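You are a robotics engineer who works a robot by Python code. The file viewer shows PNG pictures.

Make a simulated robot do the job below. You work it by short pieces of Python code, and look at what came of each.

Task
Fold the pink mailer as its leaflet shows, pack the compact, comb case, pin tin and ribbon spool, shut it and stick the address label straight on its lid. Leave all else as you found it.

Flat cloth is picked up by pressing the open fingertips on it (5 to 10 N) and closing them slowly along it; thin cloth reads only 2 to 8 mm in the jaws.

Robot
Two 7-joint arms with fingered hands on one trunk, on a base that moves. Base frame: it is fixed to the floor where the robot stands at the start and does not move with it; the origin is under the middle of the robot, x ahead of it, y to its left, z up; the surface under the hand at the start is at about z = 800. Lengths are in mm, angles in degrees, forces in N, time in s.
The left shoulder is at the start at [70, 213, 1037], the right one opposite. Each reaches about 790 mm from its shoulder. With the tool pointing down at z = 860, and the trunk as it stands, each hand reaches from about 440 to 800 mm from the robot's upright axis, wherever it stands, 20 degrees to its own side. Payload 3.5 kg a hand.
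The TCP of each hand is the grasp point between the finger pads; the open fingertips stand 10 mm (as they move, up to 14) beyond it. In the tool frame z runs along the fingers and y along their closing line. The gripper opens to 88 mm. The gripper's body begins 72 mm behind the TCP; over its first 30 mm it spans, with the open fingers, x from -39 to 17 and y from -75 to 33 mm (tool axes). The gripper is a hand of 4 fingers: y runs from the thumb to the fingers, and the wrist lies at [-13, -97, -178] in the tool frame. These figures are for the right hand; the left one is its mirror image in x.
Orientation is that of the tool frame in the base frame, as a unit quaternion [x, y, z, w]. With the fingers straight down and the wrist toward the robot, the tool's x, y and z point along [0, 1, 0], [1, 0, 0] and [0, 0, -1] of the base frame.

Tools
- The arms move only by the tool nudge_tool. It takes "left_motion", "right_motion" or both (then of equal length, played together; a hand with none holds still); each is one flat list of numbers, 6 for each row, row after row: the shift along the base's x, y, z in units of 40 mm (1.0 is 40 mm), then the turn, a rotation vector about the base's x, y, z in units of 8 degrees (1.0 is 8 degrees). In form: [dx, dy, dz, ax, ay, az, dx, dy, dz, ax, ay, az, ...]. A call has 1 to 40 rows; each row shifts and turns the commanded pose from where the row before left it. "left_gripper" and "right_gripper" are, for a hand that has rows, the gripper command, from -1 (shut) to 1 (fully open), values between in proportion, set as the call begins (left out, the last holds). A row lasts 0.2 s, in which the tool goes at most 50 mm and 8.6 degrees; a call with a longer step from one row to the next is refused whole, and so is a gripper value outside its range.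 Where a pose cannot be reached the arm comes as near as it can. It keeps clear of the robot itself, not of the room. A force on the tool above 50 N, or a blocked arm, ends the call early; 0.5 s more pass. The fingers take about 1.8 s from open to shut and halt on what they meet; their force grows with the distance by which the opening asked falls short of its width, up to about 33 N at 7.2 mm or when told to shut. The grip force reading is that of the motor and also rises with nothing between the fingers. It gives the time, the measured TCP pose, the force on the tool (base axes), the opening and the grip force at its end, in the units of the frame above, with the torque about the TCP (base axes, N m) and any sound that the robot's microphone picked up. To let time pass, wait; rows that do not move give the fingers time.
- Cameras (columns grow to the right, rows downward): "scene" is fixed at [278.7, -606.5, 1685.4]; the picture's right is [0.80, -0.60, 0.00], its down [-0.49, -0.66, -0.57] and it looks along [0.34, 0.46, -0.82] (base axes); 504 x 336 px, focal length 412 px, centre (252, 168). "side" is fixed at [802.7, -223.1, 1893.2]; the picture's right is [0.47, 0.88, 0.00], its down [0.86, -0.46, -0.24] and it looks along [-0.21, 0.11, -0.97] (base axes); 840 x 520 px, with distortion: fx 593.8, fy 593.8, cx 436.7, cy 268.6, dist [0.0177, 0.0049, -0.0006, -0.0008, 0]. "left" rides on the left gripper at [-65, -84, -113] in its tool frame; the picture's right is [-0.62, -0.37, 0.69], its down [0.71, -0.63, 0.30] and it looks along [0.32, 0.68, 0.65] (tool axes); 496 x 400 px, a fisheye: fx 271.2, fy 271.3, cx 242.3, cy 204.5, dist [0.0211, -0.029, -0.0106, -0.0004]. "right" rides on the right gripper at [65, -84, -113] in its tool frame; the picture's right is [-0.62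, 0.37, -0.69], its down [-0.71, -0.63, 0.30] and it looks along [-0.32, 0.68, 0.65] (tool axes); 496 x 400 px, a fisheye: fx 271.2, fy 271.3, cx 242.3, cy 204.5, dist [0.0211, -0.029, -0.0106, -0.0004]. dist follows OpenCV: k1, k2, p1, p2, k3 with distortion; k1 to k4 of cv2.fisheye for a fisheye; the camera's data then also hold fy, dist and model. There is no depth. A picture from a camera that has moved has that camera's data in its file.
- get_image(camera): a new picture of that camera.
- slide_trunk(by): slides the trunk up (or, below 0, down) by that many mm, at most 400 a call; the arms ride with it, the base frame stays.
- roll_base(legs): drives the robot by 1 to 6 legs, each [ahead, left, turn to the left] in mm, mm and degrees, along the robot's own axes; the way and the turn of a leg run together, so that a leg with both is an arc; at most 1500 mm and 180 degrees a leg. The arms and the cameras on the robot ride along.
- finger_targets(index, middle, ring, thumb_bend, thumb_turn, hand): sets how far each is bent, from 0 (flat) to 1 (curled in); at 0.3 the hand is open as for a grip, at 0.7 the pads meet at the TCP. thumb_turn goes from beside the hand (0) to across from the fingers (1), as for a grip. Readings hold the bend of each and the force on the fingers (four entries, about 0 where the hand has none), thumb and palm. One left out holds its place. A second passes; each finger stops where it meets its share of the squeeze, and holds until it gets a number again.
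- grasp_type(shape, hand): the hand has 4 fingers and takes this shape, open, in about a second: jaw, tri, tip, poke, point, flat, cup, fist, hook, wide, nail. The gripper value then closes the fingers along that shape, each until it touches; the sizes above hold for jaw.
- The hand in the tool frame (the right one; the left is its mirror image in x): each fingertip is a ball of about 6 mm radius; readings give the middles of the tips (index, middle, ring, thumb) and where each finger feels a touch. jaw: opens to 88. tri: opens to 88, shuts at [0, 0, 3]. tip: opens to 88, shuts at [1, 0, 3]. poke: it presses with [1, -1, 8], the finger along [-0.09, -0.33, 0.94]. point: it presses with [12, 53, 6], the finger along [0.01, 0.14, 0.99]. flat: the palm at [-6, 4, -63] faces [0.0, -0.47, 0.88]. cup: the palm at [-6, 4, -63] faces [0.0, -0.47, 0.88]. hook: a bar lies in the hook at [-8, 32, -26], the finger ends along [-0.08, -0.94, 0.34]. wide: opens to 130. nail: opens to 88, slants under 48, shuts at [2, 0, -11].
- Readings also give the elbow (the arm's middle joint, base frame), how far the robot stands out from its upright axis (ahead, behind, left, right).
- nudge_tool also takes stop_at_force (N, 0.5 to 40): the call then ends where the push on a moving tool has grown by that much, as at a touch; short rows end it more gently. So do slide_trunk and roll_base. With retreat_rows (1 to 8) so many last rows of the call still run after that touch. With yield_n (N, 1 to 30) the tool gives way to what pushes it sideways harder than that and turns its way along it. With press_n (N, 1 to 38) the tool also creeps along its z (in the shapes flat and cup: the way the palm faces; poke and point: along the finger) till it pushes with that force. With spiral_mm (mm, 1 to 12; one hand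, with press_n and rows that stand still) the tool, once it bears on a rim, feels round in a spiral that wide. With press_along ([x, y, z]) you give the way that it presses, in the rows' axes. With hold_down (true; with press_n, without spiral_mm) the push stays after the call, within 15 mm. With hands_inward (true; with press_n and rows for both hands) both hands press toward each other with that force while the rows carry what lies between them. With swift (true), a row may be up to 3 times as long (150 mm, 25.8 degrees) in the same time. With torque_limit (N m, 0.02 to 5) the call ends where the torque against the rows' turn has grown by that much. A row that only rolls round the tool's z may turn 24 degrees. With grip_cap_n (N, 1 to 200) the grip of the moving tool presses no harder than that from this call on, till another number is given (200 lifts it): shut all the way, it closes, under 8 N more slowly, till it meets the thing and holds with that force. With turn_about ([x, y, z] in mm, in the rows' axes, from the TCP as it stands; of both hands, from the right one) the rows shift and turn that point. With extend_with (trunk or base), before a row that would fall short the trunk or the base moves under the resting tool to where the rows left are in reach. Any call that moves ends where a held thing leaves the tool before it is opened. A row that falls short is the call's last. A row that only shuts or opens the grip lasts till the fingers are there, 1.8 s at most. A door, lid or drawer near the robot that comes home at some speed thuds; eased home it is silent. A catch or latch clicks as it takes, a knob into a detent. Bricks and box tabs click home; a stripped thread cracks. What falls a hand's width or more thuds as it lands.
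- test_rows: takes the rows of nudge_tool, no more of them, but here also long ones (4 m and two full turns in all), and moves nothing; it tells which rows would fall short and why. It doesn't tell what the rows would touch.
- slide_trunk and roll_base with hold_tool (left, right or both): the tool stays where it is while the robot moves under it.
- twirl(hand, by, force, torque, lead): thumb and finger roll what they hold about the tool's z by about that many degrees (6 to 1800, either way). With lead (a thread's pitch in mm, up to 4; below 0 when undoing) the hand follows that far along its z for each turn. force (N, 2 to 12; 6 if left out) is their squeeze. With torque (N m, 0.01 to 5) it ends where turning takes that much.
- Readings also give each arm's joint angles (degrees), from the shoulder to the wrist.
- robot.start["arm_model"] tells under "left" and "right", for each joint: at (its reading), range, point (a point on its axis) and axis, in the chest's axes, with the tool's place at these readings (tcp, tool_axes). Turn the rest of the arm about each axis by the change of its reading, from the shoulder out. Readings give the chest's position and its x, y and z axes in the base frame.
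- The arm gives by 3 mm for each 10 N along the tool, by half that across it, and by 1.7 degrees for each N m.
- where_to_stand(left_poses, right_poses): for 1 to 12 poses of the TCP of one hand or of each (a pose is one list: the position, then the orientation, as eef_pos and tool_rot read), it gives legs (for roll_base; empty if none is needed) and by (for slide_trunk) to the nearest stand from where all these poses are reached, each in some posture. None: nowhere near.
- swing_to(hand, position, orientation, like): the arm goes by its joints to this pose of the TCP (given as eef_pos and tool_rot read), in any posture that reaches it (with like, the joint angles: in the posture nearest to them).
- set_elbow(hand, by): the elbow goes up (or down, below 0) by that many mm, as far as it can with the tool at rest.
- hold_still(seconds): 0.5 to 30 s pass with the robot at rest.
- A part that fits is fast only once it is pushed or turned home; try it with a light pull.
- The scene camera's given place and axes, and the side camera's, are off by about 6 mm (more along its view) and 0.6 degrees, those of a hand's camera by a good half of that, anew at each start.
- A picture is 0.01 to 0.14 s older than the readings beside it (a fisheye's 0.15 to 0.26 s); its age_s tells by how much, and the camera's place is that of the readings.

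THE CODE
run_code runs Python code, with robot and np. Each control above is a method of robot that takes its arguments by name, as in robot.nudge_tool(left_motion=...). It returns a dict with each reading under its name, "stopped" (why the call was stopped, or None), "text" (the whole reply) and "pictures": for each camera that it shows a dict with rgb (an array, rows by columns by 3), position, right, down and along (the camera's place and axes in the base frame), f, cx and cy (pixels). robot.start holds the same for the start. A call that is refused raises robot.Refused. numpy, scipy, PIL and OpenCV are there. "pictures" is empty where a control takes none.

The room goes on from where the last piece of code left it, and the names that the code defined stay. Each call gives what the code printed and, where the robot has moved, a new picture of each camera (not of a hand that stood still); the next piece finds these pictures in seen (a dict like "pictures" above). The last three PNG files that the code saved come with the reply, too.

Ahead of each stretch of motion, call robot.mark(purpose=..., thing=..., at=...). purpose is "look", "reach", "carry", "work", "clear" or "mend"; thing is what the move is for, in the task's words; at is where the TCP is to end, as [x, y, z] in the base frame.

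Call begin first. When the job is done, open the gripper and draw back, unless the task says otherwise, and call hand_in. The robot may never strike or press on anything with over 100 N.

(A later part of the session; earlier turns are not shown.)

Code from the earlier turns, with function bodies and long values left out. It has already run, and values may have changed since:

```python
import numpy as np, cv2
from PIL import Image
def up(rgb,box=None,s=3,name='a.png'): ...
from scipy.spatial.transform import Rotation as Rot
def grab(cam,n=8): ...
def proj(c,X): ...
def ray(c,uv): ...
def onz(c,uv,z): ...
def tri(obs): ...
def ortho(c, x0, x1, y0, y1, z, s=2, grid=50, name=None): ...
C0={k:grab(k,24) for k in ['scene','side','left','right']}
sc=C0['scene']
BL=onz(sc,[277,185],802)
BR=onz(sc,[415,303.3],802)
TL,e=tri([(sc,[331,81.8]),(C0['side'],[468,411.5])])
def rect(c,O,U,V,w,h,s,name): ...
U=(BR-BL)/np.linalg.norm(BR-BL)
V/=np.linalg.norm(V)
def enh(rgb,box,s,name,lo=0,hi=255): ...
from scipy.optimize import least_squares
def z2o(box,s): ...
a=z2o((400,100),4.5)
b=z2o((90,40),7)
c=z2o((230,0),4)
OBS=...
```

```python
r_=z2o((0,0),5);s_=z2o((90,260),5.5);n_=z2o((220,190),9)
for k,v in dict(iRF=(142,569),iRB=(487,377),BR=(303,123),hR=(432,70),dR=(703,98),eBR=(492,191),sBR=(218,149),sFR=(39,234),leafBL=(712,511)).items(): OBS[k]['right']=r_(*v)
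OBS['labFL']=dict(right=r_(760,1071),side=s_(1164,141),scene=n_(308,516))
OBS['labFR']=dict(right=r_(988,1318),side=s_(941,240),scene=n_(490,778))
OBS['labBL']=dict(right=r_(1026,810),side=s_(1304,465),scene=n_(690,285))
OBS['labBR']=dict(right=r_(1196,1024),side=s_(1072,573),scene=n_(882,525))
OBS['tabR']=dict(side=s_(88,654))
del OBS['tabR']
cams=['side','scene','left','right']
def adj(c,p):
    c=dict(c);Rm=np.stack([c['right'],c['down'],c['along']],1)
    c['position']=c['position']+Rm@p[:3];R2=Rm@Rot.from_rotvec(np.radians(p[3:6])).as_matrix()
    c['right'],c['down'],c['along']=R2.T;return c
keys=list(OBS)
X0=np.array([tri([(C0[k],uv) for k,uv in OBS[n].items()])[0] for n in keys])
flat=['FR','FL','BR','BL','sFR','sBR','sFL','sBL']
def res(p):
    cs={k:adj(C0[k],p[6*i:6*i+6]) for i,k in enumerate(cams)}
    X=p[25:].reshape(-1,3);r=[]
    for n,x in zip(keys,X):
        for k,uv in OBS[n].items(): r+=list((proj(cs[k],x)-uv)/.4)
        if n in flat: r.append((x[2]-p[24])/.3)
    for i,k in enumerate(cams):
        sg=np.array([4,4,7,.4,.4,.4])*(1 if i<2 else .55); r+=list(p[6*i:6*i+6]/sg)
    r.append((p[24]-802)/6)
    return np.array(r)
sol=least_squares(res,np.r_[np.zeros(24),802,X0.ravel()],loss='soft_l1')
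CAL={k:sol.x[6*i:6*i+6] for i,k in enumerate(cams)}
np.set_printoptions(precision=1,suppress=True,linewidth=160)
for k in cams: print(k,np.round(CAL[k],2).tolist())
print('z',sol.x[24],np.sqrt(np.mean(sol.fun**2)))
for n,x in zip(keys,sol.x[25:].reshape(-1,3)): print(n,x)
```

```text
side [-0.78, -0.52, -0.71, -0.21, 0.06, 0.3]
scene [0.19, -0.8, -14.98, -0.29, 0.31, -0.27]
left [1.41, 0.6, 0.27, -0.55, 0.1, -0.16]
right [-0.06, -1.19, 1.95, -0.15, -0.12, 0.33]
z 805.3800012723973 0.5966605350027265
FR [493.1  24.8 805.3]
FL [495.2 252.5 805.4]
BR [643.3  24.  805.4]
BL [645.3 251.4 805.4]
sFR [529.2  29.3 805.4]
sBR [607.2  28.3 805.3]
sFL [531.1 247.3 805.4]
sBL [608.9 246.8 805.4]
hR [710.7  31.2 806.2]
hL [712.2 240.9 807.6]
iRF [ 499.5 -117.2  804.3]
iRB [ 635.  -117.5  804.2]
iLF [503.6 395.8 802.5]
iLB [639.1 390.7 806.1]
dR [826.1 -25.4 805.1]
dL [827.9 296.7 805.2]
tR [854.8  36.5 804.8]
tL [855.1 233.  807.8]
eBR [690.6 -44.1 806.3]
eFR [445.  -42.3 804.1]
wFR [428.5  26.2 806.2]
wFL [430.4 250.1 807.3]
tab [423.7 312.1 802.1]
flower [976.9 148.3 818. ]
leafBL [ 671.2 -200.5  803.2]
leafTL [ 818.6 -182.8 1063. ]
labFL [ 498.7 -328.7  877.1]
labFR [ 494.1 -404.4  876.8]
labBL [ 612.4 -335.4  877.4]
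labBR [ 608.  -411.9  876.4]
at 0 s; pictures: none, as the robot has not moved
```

```python
LAST=dict(robot.start)
def cam(k,n=1,src=None):
    c=src if src is not None else (grab(k,n))
    return adj(c,CAL[k])
CS={k:adj(C0[k],CAL[k]) for k in cams}
for nm,uv in dict(tabFR=s_(88,654),e1=s_(620,347),e2=s_(1255,2),e3=a(0,515),e4=a(135,430),corner=a(817,60),l1=a(1165,545),l2=a(1395,850),n1=a(1395,243),n2=a(1230,338),n3=a(1130,455),n4=a(1395,805),disp=a(1243,515)).items():
    print(nm,onz(CS['side'],uv,803))
AM=robot.start['arm_model']
def fk(h,q,full=False):
    m=AM[h];R=np.eye(3);t=np.zeros(3);pts=[];axs=[]
    for i in range(7):
        p=np.array(m['point'][i]);ax=np.array(m['axis'][i]);ax=ax/np.linalg.norm(ax)
        pts.append(R@p+t);axs.append(R@ax)
        Ri=Rot.from_rotvec(ax*np.radians(q[i]-m['at'][i])).as_matrix()
        t=R@(p-Ri@p)+t;R=R@Ri
    P=R@np.array(m['tcp'])+t;Rt=R@np.array(m['tool_axes']).T
    return (P,Rt,np.array(pts),np.array(axs)) if full else (P,Rt)
def chest(r=None):
    r=r or LAST; return np.array(r['chest position']),np.array(r['chest axes']).T
def ik(h,p,R,q0=None,ch=None,it=60):
    cp,cR=ch or chest();p=cR.T@(np.array(p)-cp);R=cR.T@R
    q=np.array(q0 if q0 is not None else LAST[h+'_joint angles'],float);rg=np.array(AM[h]['range'])
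    lo,hi=rg[:,0]+2,rg[:,1]-2;mid=rg.mean(1)
    for k in range(it):
        P,Rt,pts,axs=fk(h,q,True)
        e=np.r_[(p-P)/200,Rot.from_matrix(R@Rt.T).as_rotvec()]
        if np.linalg.norm(e)<1e-3:break
        J=np.r_[np.cross(axs,P-pts).T/200,axs.T]
        w=np.ones(7)
        for _ in range(3):
            Jw=J*w;dq=np.degrees(w*(Jw.T@np.linalg.solve(Jw@Jw.T+1e-3*np.eye(6),e)))
            bad=((q<=lo+1e-6)&(dq<0))|((q>=hi-1e-6)&(dq>0))
            if not (bad&(w>0)).any():break
            w[bad]=0
        dq*=min(1,12/max(np.abs(dq).max(),1e-9));q=np.clip(q+dq,lo,hi)
    P,Rt,pts,axs=fk(h,q,True)
    return q,np.linalg.norm(p-P),np.degrees(Rot.from_matrix(R@Rt.T).magnitude()),pts@cR.T+cp
def pose(h,r=None):
    r=r or LAST;return np.array(r[h+'_eef_pos'],float),Rot.from_quat(r[h+'_tool_rot']).as_matrix()
R0=np.array([[0,1,0],[1,0,0],[0,0,-1.]]).T
def Rx(d):return Rot.from_euler('x',d,degrees=True).as_matrix()
def Ry(d):return Rot.from_euler('y',d,degrees=True).as_matrix()
def Rz(d):return Rot.from_euler('z',d,degrees=True).as_matrix()
for h in ['left','right']:
    P_,R_,pts,axs=fk(h,AM[h]['at'],True);print(h,'joints in tool',(pts-P_)@R_)
print(robot.test_rows(left_motion=[0,0,-5,0,0,0])['text'])
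```

```text
tabFR [ 465.1 -717.8  803. ]
e1 [ 454.  -526.7  803. ]
e2 [ 447.1 -288.1  803. ]
e3 [ 439.7 -109.4  803. ]
e4 [433.2 -40.  803. ]
corner [424.1 311.5 803. ]
l1 [689.1 322.5 803. ]
l2 [845.8 332.6 803. ]
n1 [620.4 487.3 803. ]
n2 [623.2 399.4 803. ]
n3 [647.8 331.7 803. ]
n4 [830.  343.5 803. ]
disp [693.6 359.2 803. ]
left joints in tool [[ -17.8 -465.2   55.3]
 [  49.7 -465.2   55.3]
 [  66.5 -444.1  -29.1]
 [  93.7 -368.8 -221.6]
 [   4.7 -164.8 -201.2]
 [  12.5  -96.9 -177.8]
 [  12.5  -63.8 -133.9]]
right joints in tool [[ 211.7 -361.   -17.3]
 [ 144.2 -361.1  -17.2]
 [ 162.5 -332.9  -99.1]
 [ 181.6 -251.1 -290. ]
 [  -7.7 -156.6 -218.3]
 [ -12.6  -96.9 -177.8]
 [ -12.6  -63.8 -133.9]]
every row is in reach
left fingertips at the last pose, as now bent (base frame): [[586.0, 158.0, 890.0], [587.0, 172.0, 889.0], [587.0, 186.0, 892.0], [487.0, 163.0, 891.0]]
at 0 s; pictures: scene, side
```

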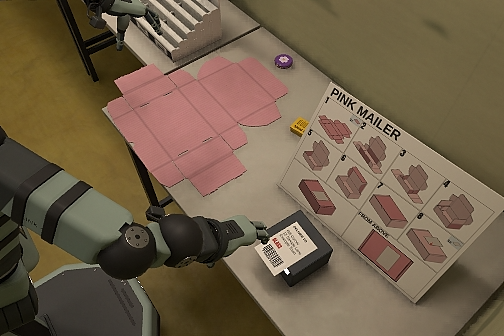

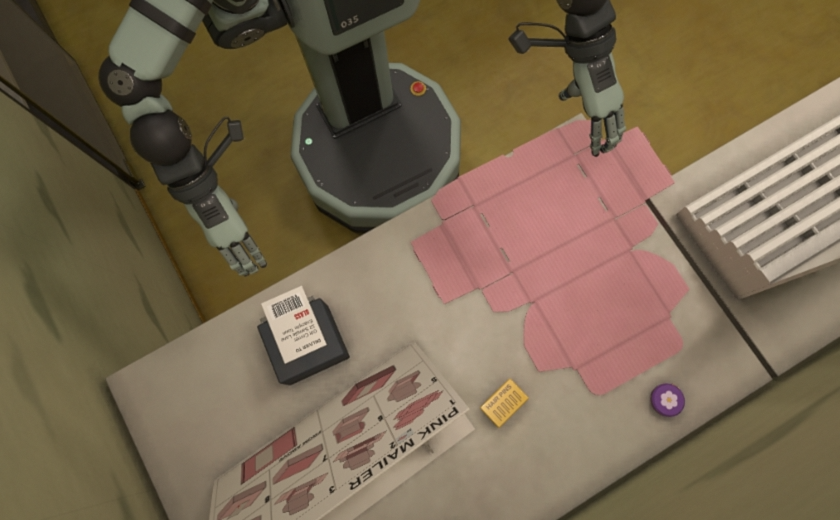

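```python
def unit(v): v=np.array(v,float);return v/np.linalg.norm(v)
FT=unit([0,.88,.47]);NT=np.array([0,-FT[2],FT[1]])
def Rfn(f,n):
    f=unit(f);n=np.array(n,float);n=unit(n-f*(n@f))
    return np.stack([f,n,np.cross(f,n)],1)@np.stack([FT,NT,np.cross(FT,NT)],1).T
def dirv(yaw,down): return np.array([np.cos(np.radians(down))*np.cos(np.radians(yaw)),np.cos(np.radians(down))*np.sin(np.radians(yaw)),-np.sin(np.radians(down))])
TIPF=np.array([12,89,-17.])
tests={'R under lid':('right',[660,45,830],Rfn(dirv(88,12),[0,0,-1])),
'R lid up':('right',[510,60,915],Rfn(dirv(92,0),[0,0,-1])),
'R under front':('right',[345,70,790],Rfn(dirv(60,0),[0,0,-1])),
'R under front b':('right',[355,70,790],Rfn(dirv(30,0),[0,0,-1])),
'R front up':('right',[410,70,850],Rfn(dirv(50,10),[0,0,-1])),
'R under side':('right',[412,-20,790],Rfn(dirv(70,0),[0,0,-1])),
'R side up':('right',[450,20,860],Rfn(dirv(70,10),[0,0,-1])),
'L under side':('left',[460,330,790],Rfn(dirv(-70,0),[0,0,-1])),
}
for st in [(0,0,1037),(-40,135,1037),(-80,135,1037),(-80,135,1137),(-40,135,1137)]:
    print(st);ch=(np.array(st,float),np.eye(3))
    for nm,(h,tip,R) in tests.items():
        t=TIPF*[1 if h=='right' else -1,1,1];q,e,ea,pts=ik(h,np.array(tip)-R@t,R,ch=ch);print('  ',nm,q.round(),round(e),round(ea),'elbow',pts[3].round(),'wrist',pts[5].round())
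    for nm,h,p,R in [('L hold','left',[445,160,815],R0),('L hold0','left',[545,160,815],R0),('L tipped','left',[440,160,818],Ry(-20)@R0),('R roll','right',[469,26,840],Rz(90)@R0),('L roll','left',[469,250,840],Rz(-90)@R0)]:
        q,e,ea,pts=ik(h,p,R,ch=ch);print('  ',nm,q.round(),round(e),round(ea),'elbow',pts[3].round())
```

```text
(0, 0, 1037)
   R under lid [ 85.   3.  54.  16.  -0. -71. -95.] 23 2 elbow [ 361. -206.  994.] wrist [ 649. -180.  938.]
   R lid up [111.   1.  -8.  66. -81. -17. -47.] 0 0 elbow [ 352. -221. 1118.] wrist [ 543. -179.  969.]
   R under front [  96.    6.    2.  135.  -81.   35. -122.] 0 0 elbow [ 362. -244. 1039.] wrist [ 246. -150.  844.]
   R under front b [103. -21.  24. 140. -19. 102. -36.] 0 0 elbow [ 337.  -96. 1075.] wrist [160. -71. 844.]
   R front up [134. -21.  -3. 140. -63.  45. -61.] 0 0 elbow [ 286. -108. 1209.] wrist [ 283. -119.  945.]
   R under side [107.  14. -13. 115. -74.   5. -96.] 0 0 elbow [ 348. -288. 1095.] wrist [ 353. -254.  844.]
   R side up [128.  -8. -19. 118. -72.   8. -69.] 0 0 elbow [ 315. -181. 1197.] wrist [ 396. -201.  955.]
   L under side [  90.   71.   39.   65.  -30.  -68. -100.] 0 0 elbow [ 182.  486. 1014.] wrist [401. 564. 844.]
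   L hold [143.  12.  22. 133.  27.  23.   6.] 0 0 elbow [ 264.  265. 1253.]
   L hold0 [135.  11.  21. 109.  23.  10.  -4.] 0 0 elbow [ 293.  260. 1223.]
   L tipped [116.  25.  51. 142.  82.  57.  33.] 4 0 elbow [ 323.  317. 1145.]
   R roll [132. -21.  -7.  90. -59. -17. -46.] 0 0 elbow [ 291. -110. 1202.]
   L roll [ 138.   35.    6.   96.   -9.  -50. -102.] 0 0 elbow [ 251.  381. 1198.]
(-40, 135, 1037)
   R under lid [  86.   17.   55.   21.    0.  -75. -102.] 60 5 elbow [ 314. -144. 1002.] wrist [ 601. -170.  938.]
   R lid up [ 91.  26.  34.  35. -78. -64. -38.] 0 0 elbow [ 300. -193. 1018.] wrist [ 543. -179.  969.]
   R under front [ 105.   22.  -19.  127.  -80.    8. -111.] 0 0 elbow [ 296. -195. 1081.] wrist [ 246. -150.  844.]
   R under front b [  71.   47.   24.  142.  -82.   34. -151.] 8 1 elbow [ 217. -285.  945.] wrist [164. -74. 834.]
   R front up [129.   4. -25. 134. -71.  18. -81.] 0 0 elbow [ 273. -110. 1201.] wrist [ 283. -119.  945.]
   R under side [106.  31. -18.  93. -77. -16. -85.] 0 0 elbow [ 273. -237. 1081.] wrist [ 353. -254.  844.]
   R side up [124.  13. -27. 100. -74. -12. -70.] 0 0 elbow [ 279. -156. 1174.] wrist [ 396. -201.  955.]
   L under side [102.  56.  21.  82. -37. -42. -95.] 0 0 elbow [ 203.  587. 1047.] wrist [401. 564. 844.]
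   L hold [138. -10.  35. 113.  33.   9.  23.] 0 0 elbow [ 238.  280. 1234.]
   L hold0 [127.  -9.  30.  88.  30.  -2.   8.] 0 0 elbow [ 273.  286. 1192.]
   L tipped [136. -21.  38. 123.  52.  33.  47.] 0 0 elbow [ 231.  226. 1214.]
   R roll [124.  -8. -23.  81. -72. -24. -52.] 0 0 elbow [ 286.  -50. 1180.]
   L roll [128.  21.  20.  91. -12. -42. -85.] 0 0 elbow [ 263.  443. 1190.]
(-80, 135, 1037)
   R under lid [  81.   10.   57.    4.   -0.  -82. -100.] 96 7 elbow [ 276. -107.  978.] wrist [ 563. -167.  939.]
   R lid up [ 84.  22.  60.  23. -47. -85. -61.] 0 0 elbow [ 267. -167.  993.] wrist [ 543. -179.  969.]
   R under front [ 108.   22.  -15.  119.  -74.    8. -100.] 0 0 elbow [ 255. -193. 1093.] wrist [ 246. -150.  844.]
   R under front b [  86.   38.   14.  138.  -82.   41. -135.] 0 0 elbow [ 222. -254.  994.] wrist [160. -71. 844.]
   R front up [128.   0. -24. 125. -70.  18. -70.] 0 0 elbow [ 237.  -92. 1197.] wrist [ 283. -119.  945.]
   R under side [102.  29. -15.  81. -78. -15. -75.] 0 0 elbow [ 242. -228. 1064.] wrist [ 353. -254.  844.]
   R side up [119.  13. -25.  87. -75. -13. -61.] 0 0 elbow [ 248. -157. 1155.] wrist [ 396. -201.  955.]
   L under side [ 94.  51.  28.  69. -41. -45. -86.] 0 0 elbow [ 186.  568. 1026.] wrist [401. 564. 844.]
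   L hold [134.  -9.  33. 104.  32.   5.  17.] 0 0 elbow [ 213.  286. 1219.]
   L hold0 [122. -10.  27.  76.  28.  -8.   4.] 0 0 elbow [ 245.  282. 1167.]
   L tipped [134. -19.  33. 115.  44.  31.  37.] 0 0 elbow [ 201.  237. 1210.]
   R roll [117.  -3. -20.  63. -73. -30. -43.] 0 0 elbow [ 263.  -73. 1147.]
   L roll [122.  18.  21.  77. -14. -49. -82.] 0 0 elbow [ 242.  430. 1166.]
(-80, 135, 1137)
   R under lid [  77.   17.   58.   18.   -0.  -69. -105.] 113 9 elbow [ 267. -138. 1059.] wrist [ 544. -169.  962.]
   R lid up [ 74.  16.  65.  11. -17. -88. -95.] 0 0 elbow [ 263. -133. 1044.] wrist [ 543. -179.  969.]
   R under front [  87.   23.   -6.  100.  -74.   10. -100.] 0 0 elbow [ 255. -197. 1093.] wrist [ 246. -150.  844.]
   R under front b [  70.   33.   18.  116.  -81.   38. -126.] 0 0 elbow [ 216. -229. 1024.] wrist [160. -71. 844.]
   R front up [108.   6. -18. 113. -68.  25. -77.] 0 0 elbow [ 273. -118. 1204.] wrist [ 283. -119.  945.]
   R under side [ 78.  31.  -3.  57. -78. -14. -71.] 0 0 elbow [ 230. -229. 1059.] wrist [ 353. -254.  844.]
   R side up [103.  16. -19.  77. -72.  -8. -66.] 0 0 elbow [ 267. -168. 1173.] wrist [ 396. -201.  955.]
   L under side [ 64.  41.  46.  40. -51. -52. -81.] 0 0 elbow [ 190.  527. 1017.] wrist [401. 564. 844.]
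   L hold [117. -13.  28.  98.  31.  16.  17.] 0 0 elbow [ 252.  269. 1246.]
   L hold0 [107. -13.  24.  69.  26.   0.   3.] 0 0 elbow [ 268.  273. 1196.]
   L tipped [113. -21.  28. 105.  50.  42.  38.] 0 0 elbow [ 247.  230. 1218.]
   R roll [104.  -3. -20.  59. -67. -25. -50.] 0 0 elbow [ 280.  -74. 1183.]
   L roll [109.  16.  20.  72. -17. -42. -86.] 0 0 elbow [ 267.  421. 1203.]
(-40, 135, 1137)
   R under lid [  76.   15.   58.   16.   -0.  -72. -108.] 83 5 elbow [ 306. -133. 1051.] wrist [ 582. -167.  952.]
   R lid up [ 76.  25.  47.  28. -62. -71. -59.] 0 0 elbow [ 291. -181. 1051.] wrist [ 543. -179.  969.]
   R under front [  85.   26.   -6.  107.  -75.   10. -110.] 0 0 elbow [ 287. -211. 1085.] wrist [ 246. -150.  844.]
   R under front b [  58.   41.   28.  121.  -81.   32. -140.] 0 0 elbow [ 212. -259.  993.] wrist [160. -71. 844.]
   R front up [108.  11. -16. 122. -70.  25. -89.] 0 0 elbow [ 310. -142. 1200.] wrist [ 283. -119.  945.]
   R under side [ 83.  33.  -6.  72. -77. -14. -83.] 0 0 elbow [ 269. -239. 1079.] wrist [ 353. -254.  844.]
   R side up [106.  16. -21.  90. -72.  -7. -75.] 0 0 elbow [ 304. -171. 1191.] wrist [ 396. -201.  955.]
   L under side [ 73.  48.  34.  59. -50. -43. -89.] 0 0 elbow [ 222.  556. 1053.] wrist [401. 564. 844.]
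   L hold [120. -15.  30. 107.  34.  21.  24.] 0 0 elbow [ 283.  259. 1258.]
   L hold0 [112. -12.  26.  82.  28.   7.   8.] 0 0 elbow [ 302.  275. 1220.]
   L tipped [110. -21.  34. 111.  64.  46.  48.] 0 0 elbow [ 289.  228. 1210.]
   R roll [110.  -7. -22.  77. -66. -18. -59.] 0 0 elbow [ 312.  -52. 1216.]
   L roll [114.  19.  18.  86. -15. -34. -90.] 0 0 elbow [ 296.  433. 1228.]
at 0 s; pictures: none, as the robot has not moved
```

```python
def upd(r,show=True):
    global LAST
    for k,v in r.items():
        if k not in('pictures',): LAST[k]=v
    if show: st(r)
    return r
def tips(h,r=None):
    r=r or LAST;p,R=pose(h,r);return p+np.array(r[h+'_fingertips'])@R.T
def st(r=None,hands=('left','right')):
    r=r or LAST
    print('t',r.get('clock'),'stopped:',r.get('stopped'))
    extra=[l for l in r.get('text','').split('\n') if l and not any(l.startswith(k) for k in('left_','right_','clock','trunk travel','robot x','stands out','chest '))]
    if extra: print('   ',' | '.join(extra))
    for h in hands:
        print('  ',h,np.array(r[h+'_eef_pos']),'F',np.array(r[h+'_ft_force']),'w',r[h+'_gripper_width'],'ff',r[h+'_finger forces'],'q',np.round(r[h+'_joint angles']).astype(int).tolist())
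def rows_from(p0,Ra,poses):
    out=[]
    for p,R in poses:
        out+=list((p-p0)/40)+list(np.degrees(Rot.from_matrix(R@Ra.T).as_rotvec())/8);p0,Ra=p,R
    return [float(v) for v in out]
def interp(a,b,t):
    return a[0]+(b[0]-a[0])*t,Rot.from_rotvec(Rot.from_matrix(b[1]@a[1].T).as_rotvec()*t).as_matrix()@a[1]
def plen(way,v,w):
    return np.array([max(np.linalg.norm(b[0]-a[0])/v,np.degrees(Rot.from_matrix(b[1]@a[1].T).magnitude())/w,1e-6) for a,b in zip(way[:-1],way[1:])])
def sample(way,n,v,w,ease=True):
    L=plen(way,v,w);S=np.r_[0,np.cumsum(L)];out=[]
    sp=np.ones(n)
    if ease and n>=4: sp[0]=sp[-1]=.5
    for s in np.cumsum(sp)/sp.sum()*S[-1]:
        i=min(np.searchsorted(S,s-1e-9)-1,len(L)-1);i=max(i,0)
        out.append(interp(way[i],way[i+1],min(1,(s-S[i])/L[i])))
    return out
def plan(L=None,R=None,v=35,w=7.5,n=None,hold=0):
    ways={h:[pose(h)]+[(np.array(p,float),Rm) for p,Rm in W] for h,W in(('left',L),('right',R)) if W}
    m=max(plen(x,v,w).sum() for x in ways.values())
    N=n or int(np.ceil(m))
    if not n and N>=4: N+=1
    N=max(N,1)
    return {h+'_motion':rows_from(*x[0],sample(x,N,v,w))+[0.]*6*hold for h,x in ways.items()}
def test(L=None,R=None,**k):
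    rw=plan(L,R,**k);t=robot.test_rows(**rw)['text'];print(len(list(rw.values())[0])//6,'rows:',t);return t
def go(L=None,R=None,v=35,w=7.5,n=None,hold=0,lg=None,rg=None,show=True,**kw):
    rw=plan(L,R,v,w,n,hold)
    if lg is not None: rw['left_gripper']=float(np.clip(lg/44-1,-1,1))
    if rg is not None: rw['right_gripper']=float(np.clip(rg/44-1,-1,1))
    return upd(robot.nudge_tool(**rw,**kw),show)
robot.mark(purpose='reach',thing='pink mailer',at=[545,165,818])
r=upd(robot.grasp_type(shape='flat',hand='right'))
print(r['right_fingertips'],r['right_bend'])
```

```text
t 0.9 stopped: None
   left [ 537.4  162.  1091.3] F [-0.1  0.   1.2] w 88.0 ff [0.0, 0.0, 0.0, 0.0, 0.0, 0.0] q [166, 11, 25, 94, 32, -35, -11]
   right [ 433.7 -355.9 1019.7] F [ 0.4  0.3 -0.3] w 0.0 ff [0.0, 0.1, 0.1, 0.1, 0.0, 0.0] q [161, -12, -58, 117, -54, -19, -12]
[[9.9, 78.4, -17.1], [-8.9, 85.2, -12.9], [-27.9, 80.4, -17.1], [41.9, 42.6, -37.7]] [0.02, 0.04, 0.03, 0.33, 0.12]
at 1 s; pictures: scene, right, side
```

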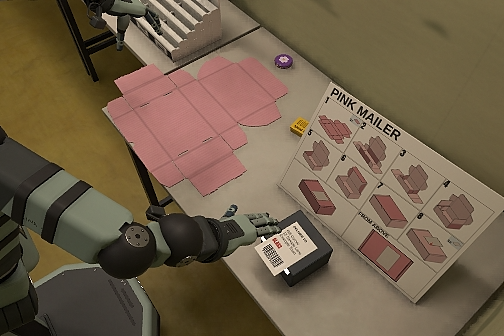

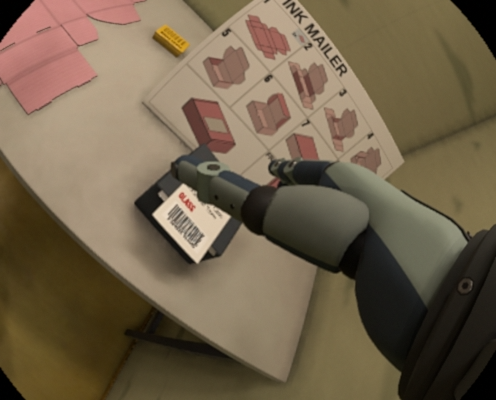

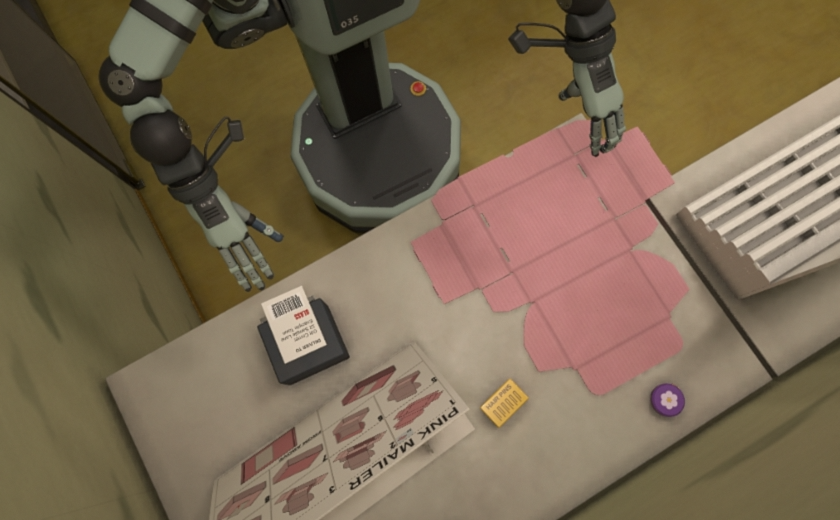

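```python
FT=unit([0,.85,.52]);NT=np.array([0,-FT[2],FT[1]])
THF=np.array([41.9,42.6,-37.7]);MIDF=np.array([-8.9,85.2,-12.9])
def at(tip,R,t): return (np.array(tip,float)-R@t,R)
Rr=Rfn(dirv(78,10),[0,0,-1])
ready=at([605,-100,880],Rr,THF);print(ready[0])
mid=interp(pose('right'),ready,.55);mid=(mid[0]+[0,0,25],mid[1])
test(L=[([545.5,165,840],R0)],R=[mid,ready])
test(R=[mid,ready,at([615,45,835],Rr,THF),at([590,45,880],Rr,THF),at([510,45,895],Rfn(dirv(85,5),[0,0,-1]),THF)])
FUL=np.array([430,165,803.])
def rotabout(P,c,Rm): return (c+Rm@(P[0]-c),Rm@P[1])
hold=(np.array([445.5,165,816]),R0)
test(L=[([545.5,165,818],R0),hold,rotabout(hold,FUL,Ry(-18))])
```

```text
[ 640.6 -134.   829.3]
12 rows: every row is in reach
left fingertips at the last pose, as now bent (base frame): [[593.0, 161.0, 839.0], [594.0, 175.0, 838.0], [594.0, 189.0, 841.0], [494.0, 166.0, 840.0]]
right fingertips at the last pose, as now bent (base frame): [[645.0, -69.0, 874.0], [664.0, -64.0, 873.0], [680.0, -74.0, 875.0], [604.0, -101.0, 879.0]]
20 rows: every row is in reach
right fingertips at the last pose, as now bent (base frame): [[545.0, 82.0, 892.0], [563.0, 88.0, 892.0], [581.0, 80.0, 893.0], [508.0, 44.0, 894.0]]
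15 rows: every row is in reach
left fingertips at the last pose, as now bent (base frame): [[487.0, 161.0, 834.0], [488.0, 175.0, 833.0], [488.0, 189.0, 836.0], [393.0, 166.0, 804.0]]
at 1 s; pictures: scene, side
```

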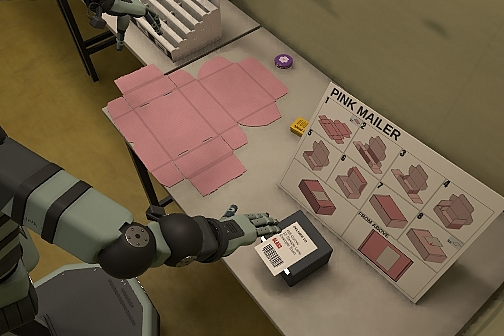

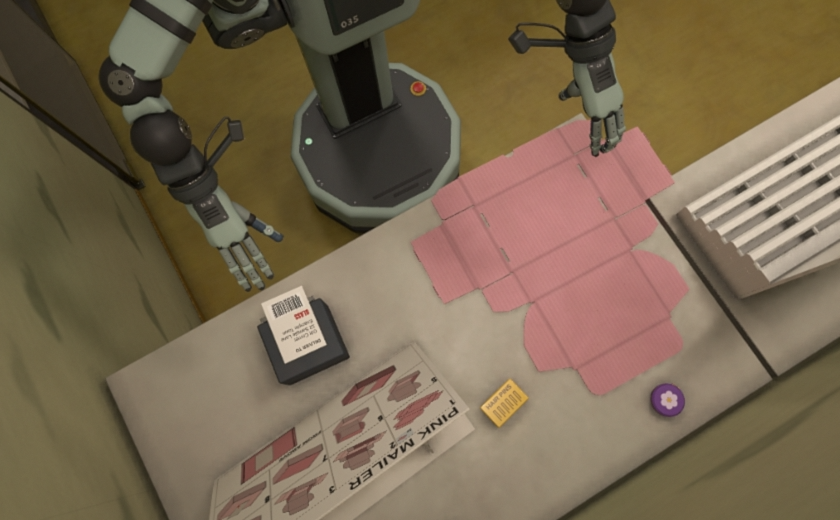

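```python
robot.mark(purpose='reach',thing='pink mailer',at=[545.5,165,818])
r=go(L=[([545.5,165,840],R0)],R=[mid,ready],lg=65)
print(LAST['left_fingertips'],tips('left'))
C1={k:grab(k,6) for k in cams}
ortho(adj(C1['left'],CAL['left']),400,900,-150,420,805,2.2,name='a.png')
ortho(adj(C1['right'],CAL['right']),400,900,-250,420,805,2,name='b.png')
```

```text
t 4.6 stopped: None
    left joints allow a turn about the tool's z of: [240.0, -100.0] | right joints allow a turn about the tool's z of: [0.0, -10.0]
   left [545.  166.1 842.4] F [0.2 0.2 0. ] w 65.2 ff [0.1, 0.1, 0.0, 0.1, 0.0, 0.0] q [140, 12, 20, 112, 23, 7, -4]
   right [ 640.9 -134.   829.8] F [-0.1 -0.2  1. ] w 0.0 ff [0.1, 0.0, 0.0, 0.1, 0.0, 0.0] q [89, 19, 31, 25, -59, -57, -44]
[[-5.1, 37.4, 3.5], [9.0, 38.2, 2.3], [23.6, 39.0, -0.4], [0.5, -39.3, 2.1]] [[582.4 161.  838.8]
 [583.2 175.1 840. ]
 [584.  189.7 842.7]
 [505.7 166.6 840.4]]
at 5 s; pictures: scene, right, left, side, a.png, b.png
```

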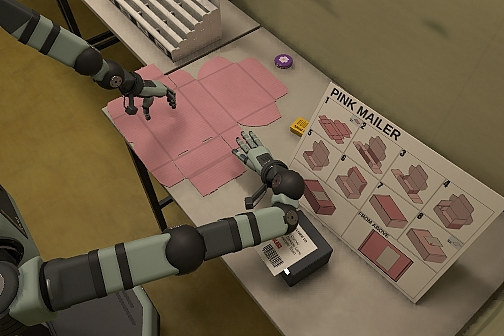

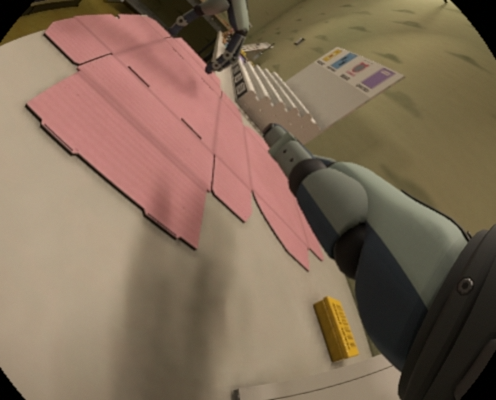

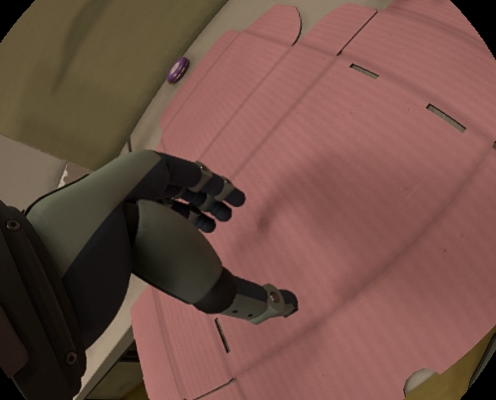

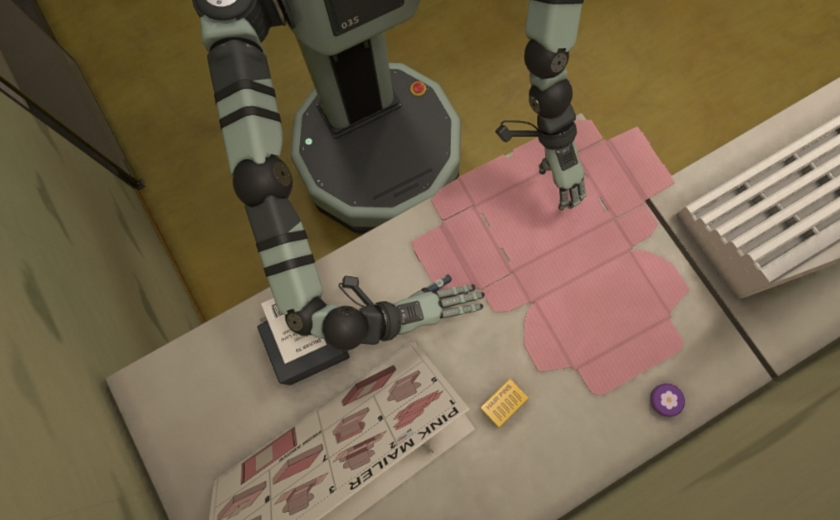

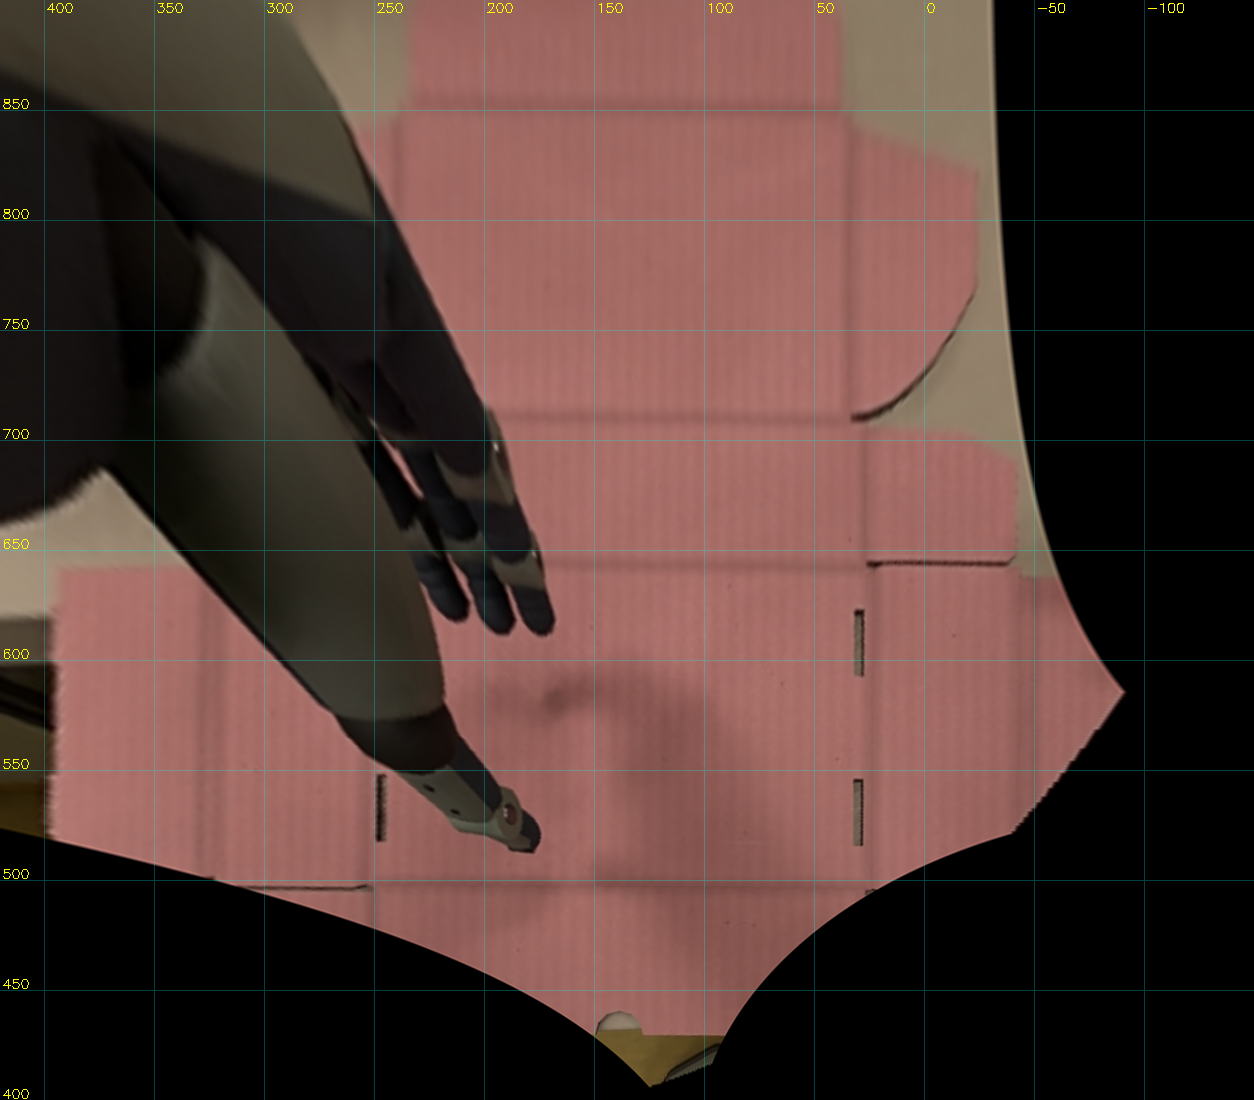

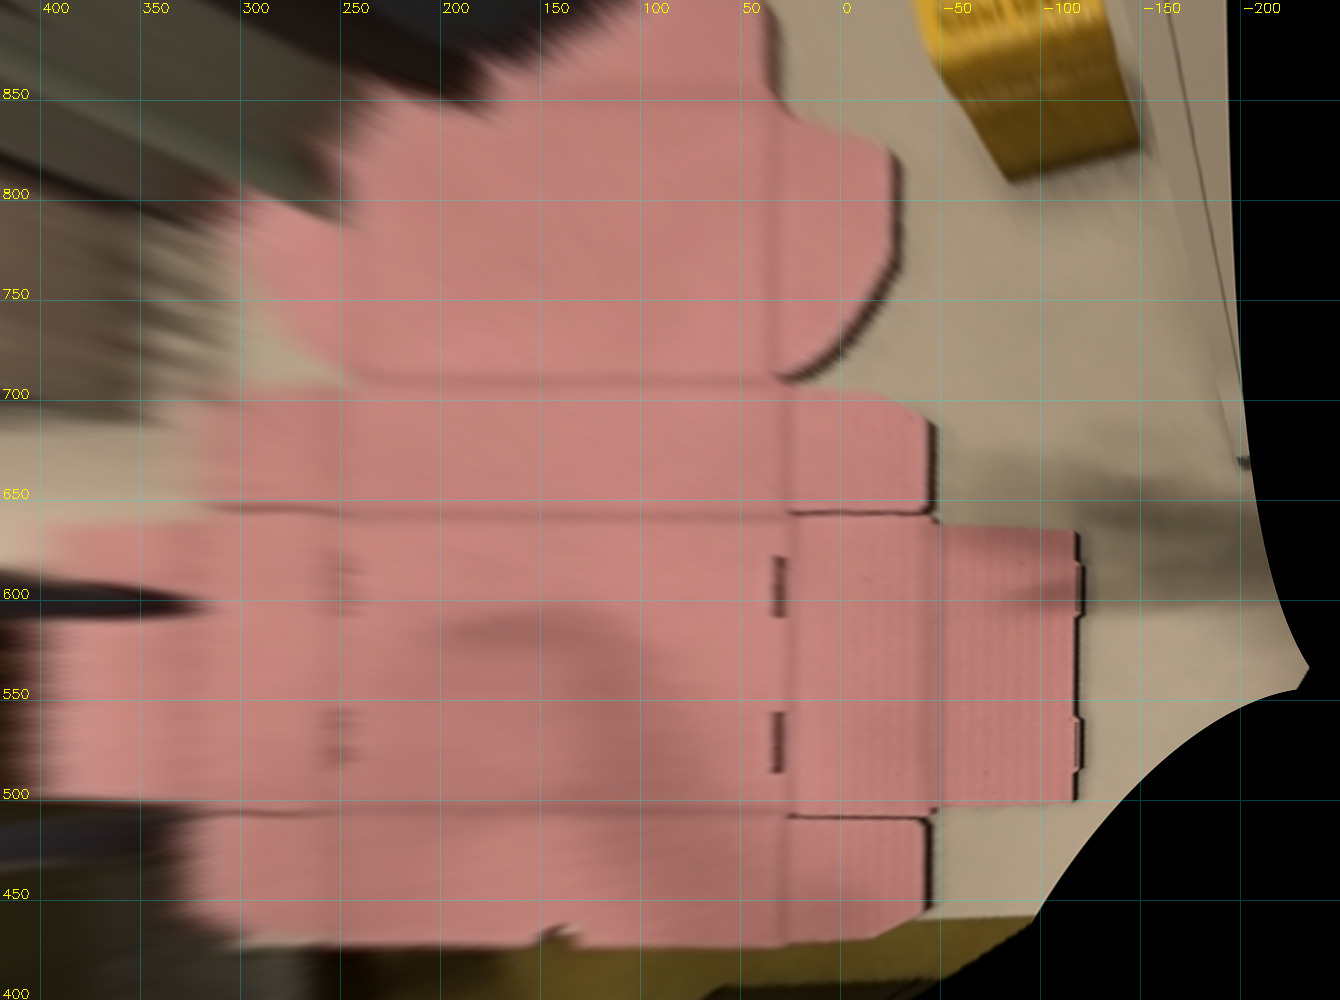

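```python
robot.mark(purpose='reach',thing='pink mailer',at=[548,165,814])
r=go(L=[([548,165,824],Ry(-1)@R0),([548,165,808],Ry(-1)@R0)],v=5,stop_at_force=4)
print(tips('left'))
```

```text
t 6.8 stopped: stopped in row 8 (left hand): the force on the tool changed by as much as was asked; the commanded pose now lies on the row's line, as far along as the tool got
    left joints allow a turn about the tool's z of: [240.0, -100.0] | stopped in row 8 (left hand): the force on the tool changed by as much as was asked; the commanded pose now lies on the row's line, as far along as the tool got
   left [548.1 167.  812.5] F [ 0.3 -0.1  0.5] w 64.8 ff [0.0, 0.1, 0.0, 0.0, 0.0, 0.1] q [136, 12, 20, 111, 22, 13, -4]
   right [ 640.9 -134.   829.3] F [-0.1 -0.1  0.1] w 0.0 ff [0.1, 0.0, 0.0, 0.2, 0.0, 0.0] q [89, 19, 31, 25, -59, -57, -44]
[[585.6 161.8 809.7]
 [586.4 175.9 811. ]
 [587.1 190.5 813.7]
 [508.2 167.  809.4]]
at 7 s; pictures: scene, left, side
```

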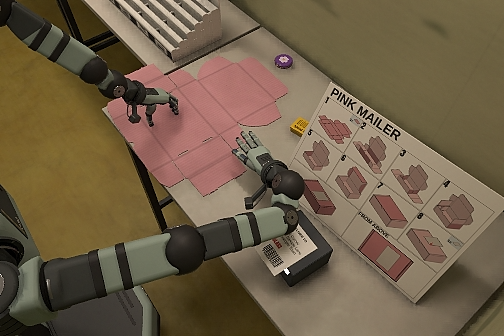

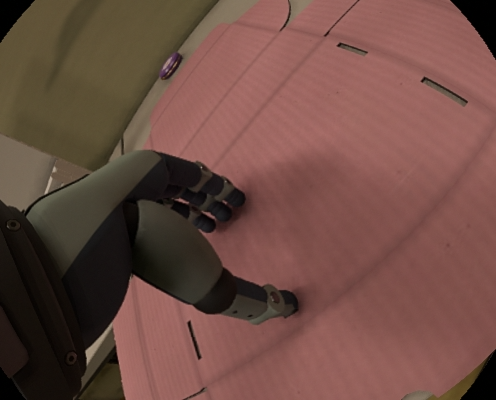

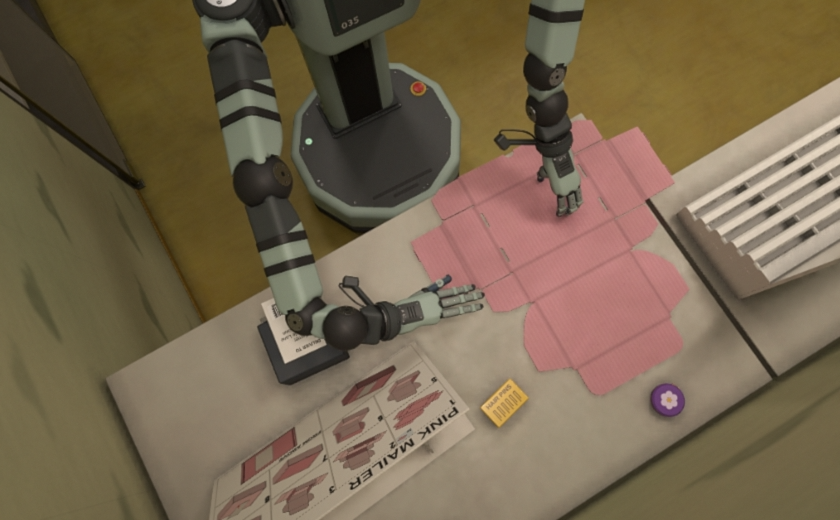

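```python
robot.mark(purpose='work',thing='pink mailer',at=[444,167,812])
p,R=pose('left')
rw=plan(L=[(p+[-104,0,0],R)],v=10)
rw['left_motion']=[0.]*18+rw['left_motion']
r=upd(robot.nudge_tool(**rw,press_n=7,hold_down=True))
print(tips('left'))
ortho(cam('side',4),280,850,-200,450,804,1.8,name='a.png')
```

```text
t 10.3 stopped: None
    left joints allow a turn about the tool's z of: [200.0, -210.0]
   left [446.  165.6 811.5] F [2.7 0.2 8. ] w 65.4 ff [0.0, 1.8, 0.1, 0.1, 8.9, 0.0] q [144, 12, 20, 135, 25, 26, 6]
   right [ 640.6 -134.3  829.6] F [1.  0.1 1.1] w 0.0 ff [0.0, 0.0, 0.0, 0.0, 0.0, 0.0] q [89, 19, 31, 25, -59, -57, -44]
[[483.6 160.9 809.1]
 [484.2 174.6 810.1]
 [485.  189.2 812.7]
 [405.8 165.8 807.5]]
at 10 s; pictures: scene, left, side, a.png
```

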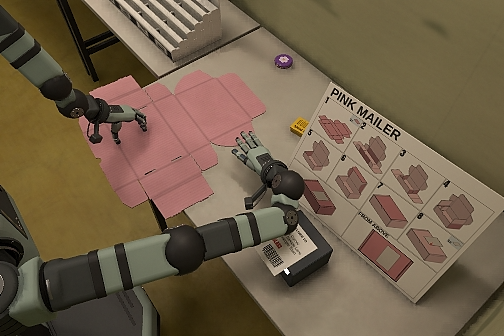

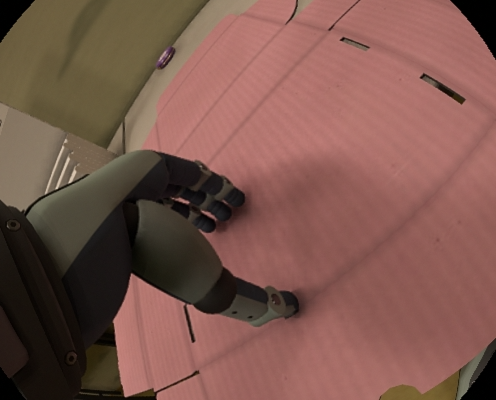

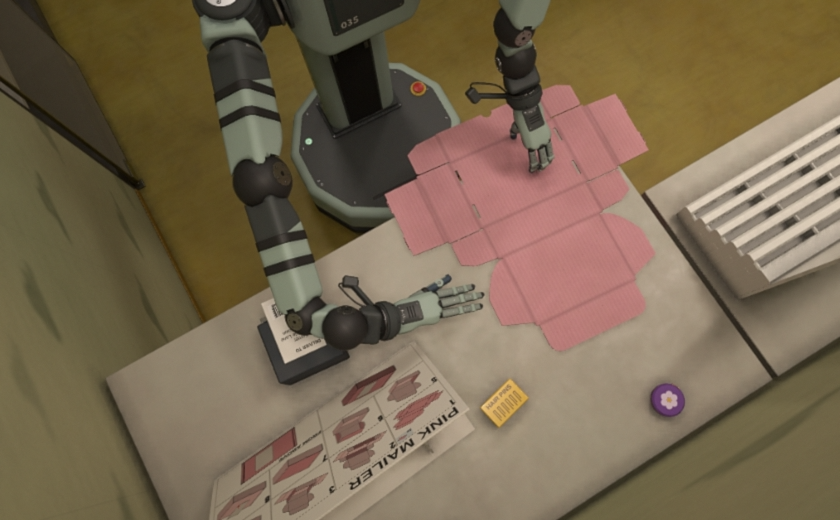

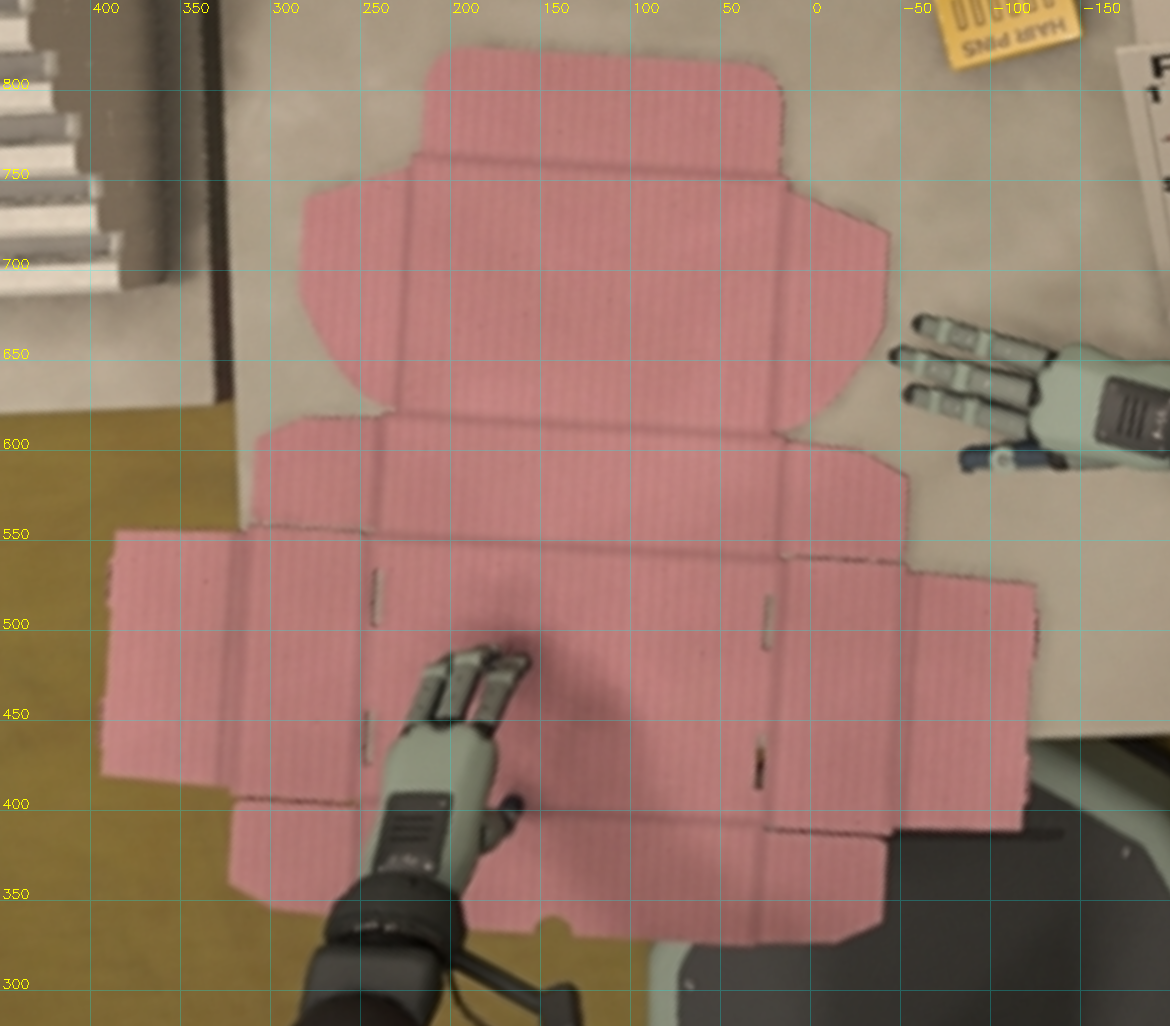

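```python
robot.mark(purpose='work',thing='pink mailer',at=[443,166,816])
EDGE=np.array([430,166,802.]);EAX=unit([-.0398,1,0])
def Rax(ax,d): return Rot.from_rotvec(unit(ax)*np.radians(d)).as_matrix()
P0=pose('left')
r=go(L=[rotabout(P0,EDGE,Rax(EAX,-d)) for d in(4,8,12,16)],w=2,press_n=5,hold_down=True)
print(tips('left'))
def crop(k,box,s,name,n=4,lo=0,hi=235):
    c=grab(k,n);enh(c['rgb'],box,s,name,lo,hi);return adj(c,CAL[k])
cs=crop('scene',(60,50,310,230),5,'a.png');cd=crop('side',(370,70,690,370),4,'b.png');cr=crop('right',(0,0,496,400),2.5,'c.png')
```

```text
t 12.8 stopped: None
    left joints allow a turn about the tool's z of: [0.0, 0.0]
   left [440.7 164.5 816.3] F [-1.9 -1.2  6.2] w 66.5 ff [0.0, 1.3, 0.1, 0.0, 7.3, 0.0] q [139, -1, 20, 144, 36, 53, 29]
   right [ 639.3 -134.8  828.1] F [-0.1  0.4 -0.9] w 0.0 ff [0.1, 0.0, 0.0, 0.0, 0.1, 0.1] q [89, 19, 31, 25, -59, -57, -44]
[[477.6 159.9 824.1]
 [478.2 174.3 824.1]
 [477.7 188.2 828.3]
 [402.8 165.1 801.8]]
at 13 s; pictures: scene, left, side, a.png, b.png, c.png
```

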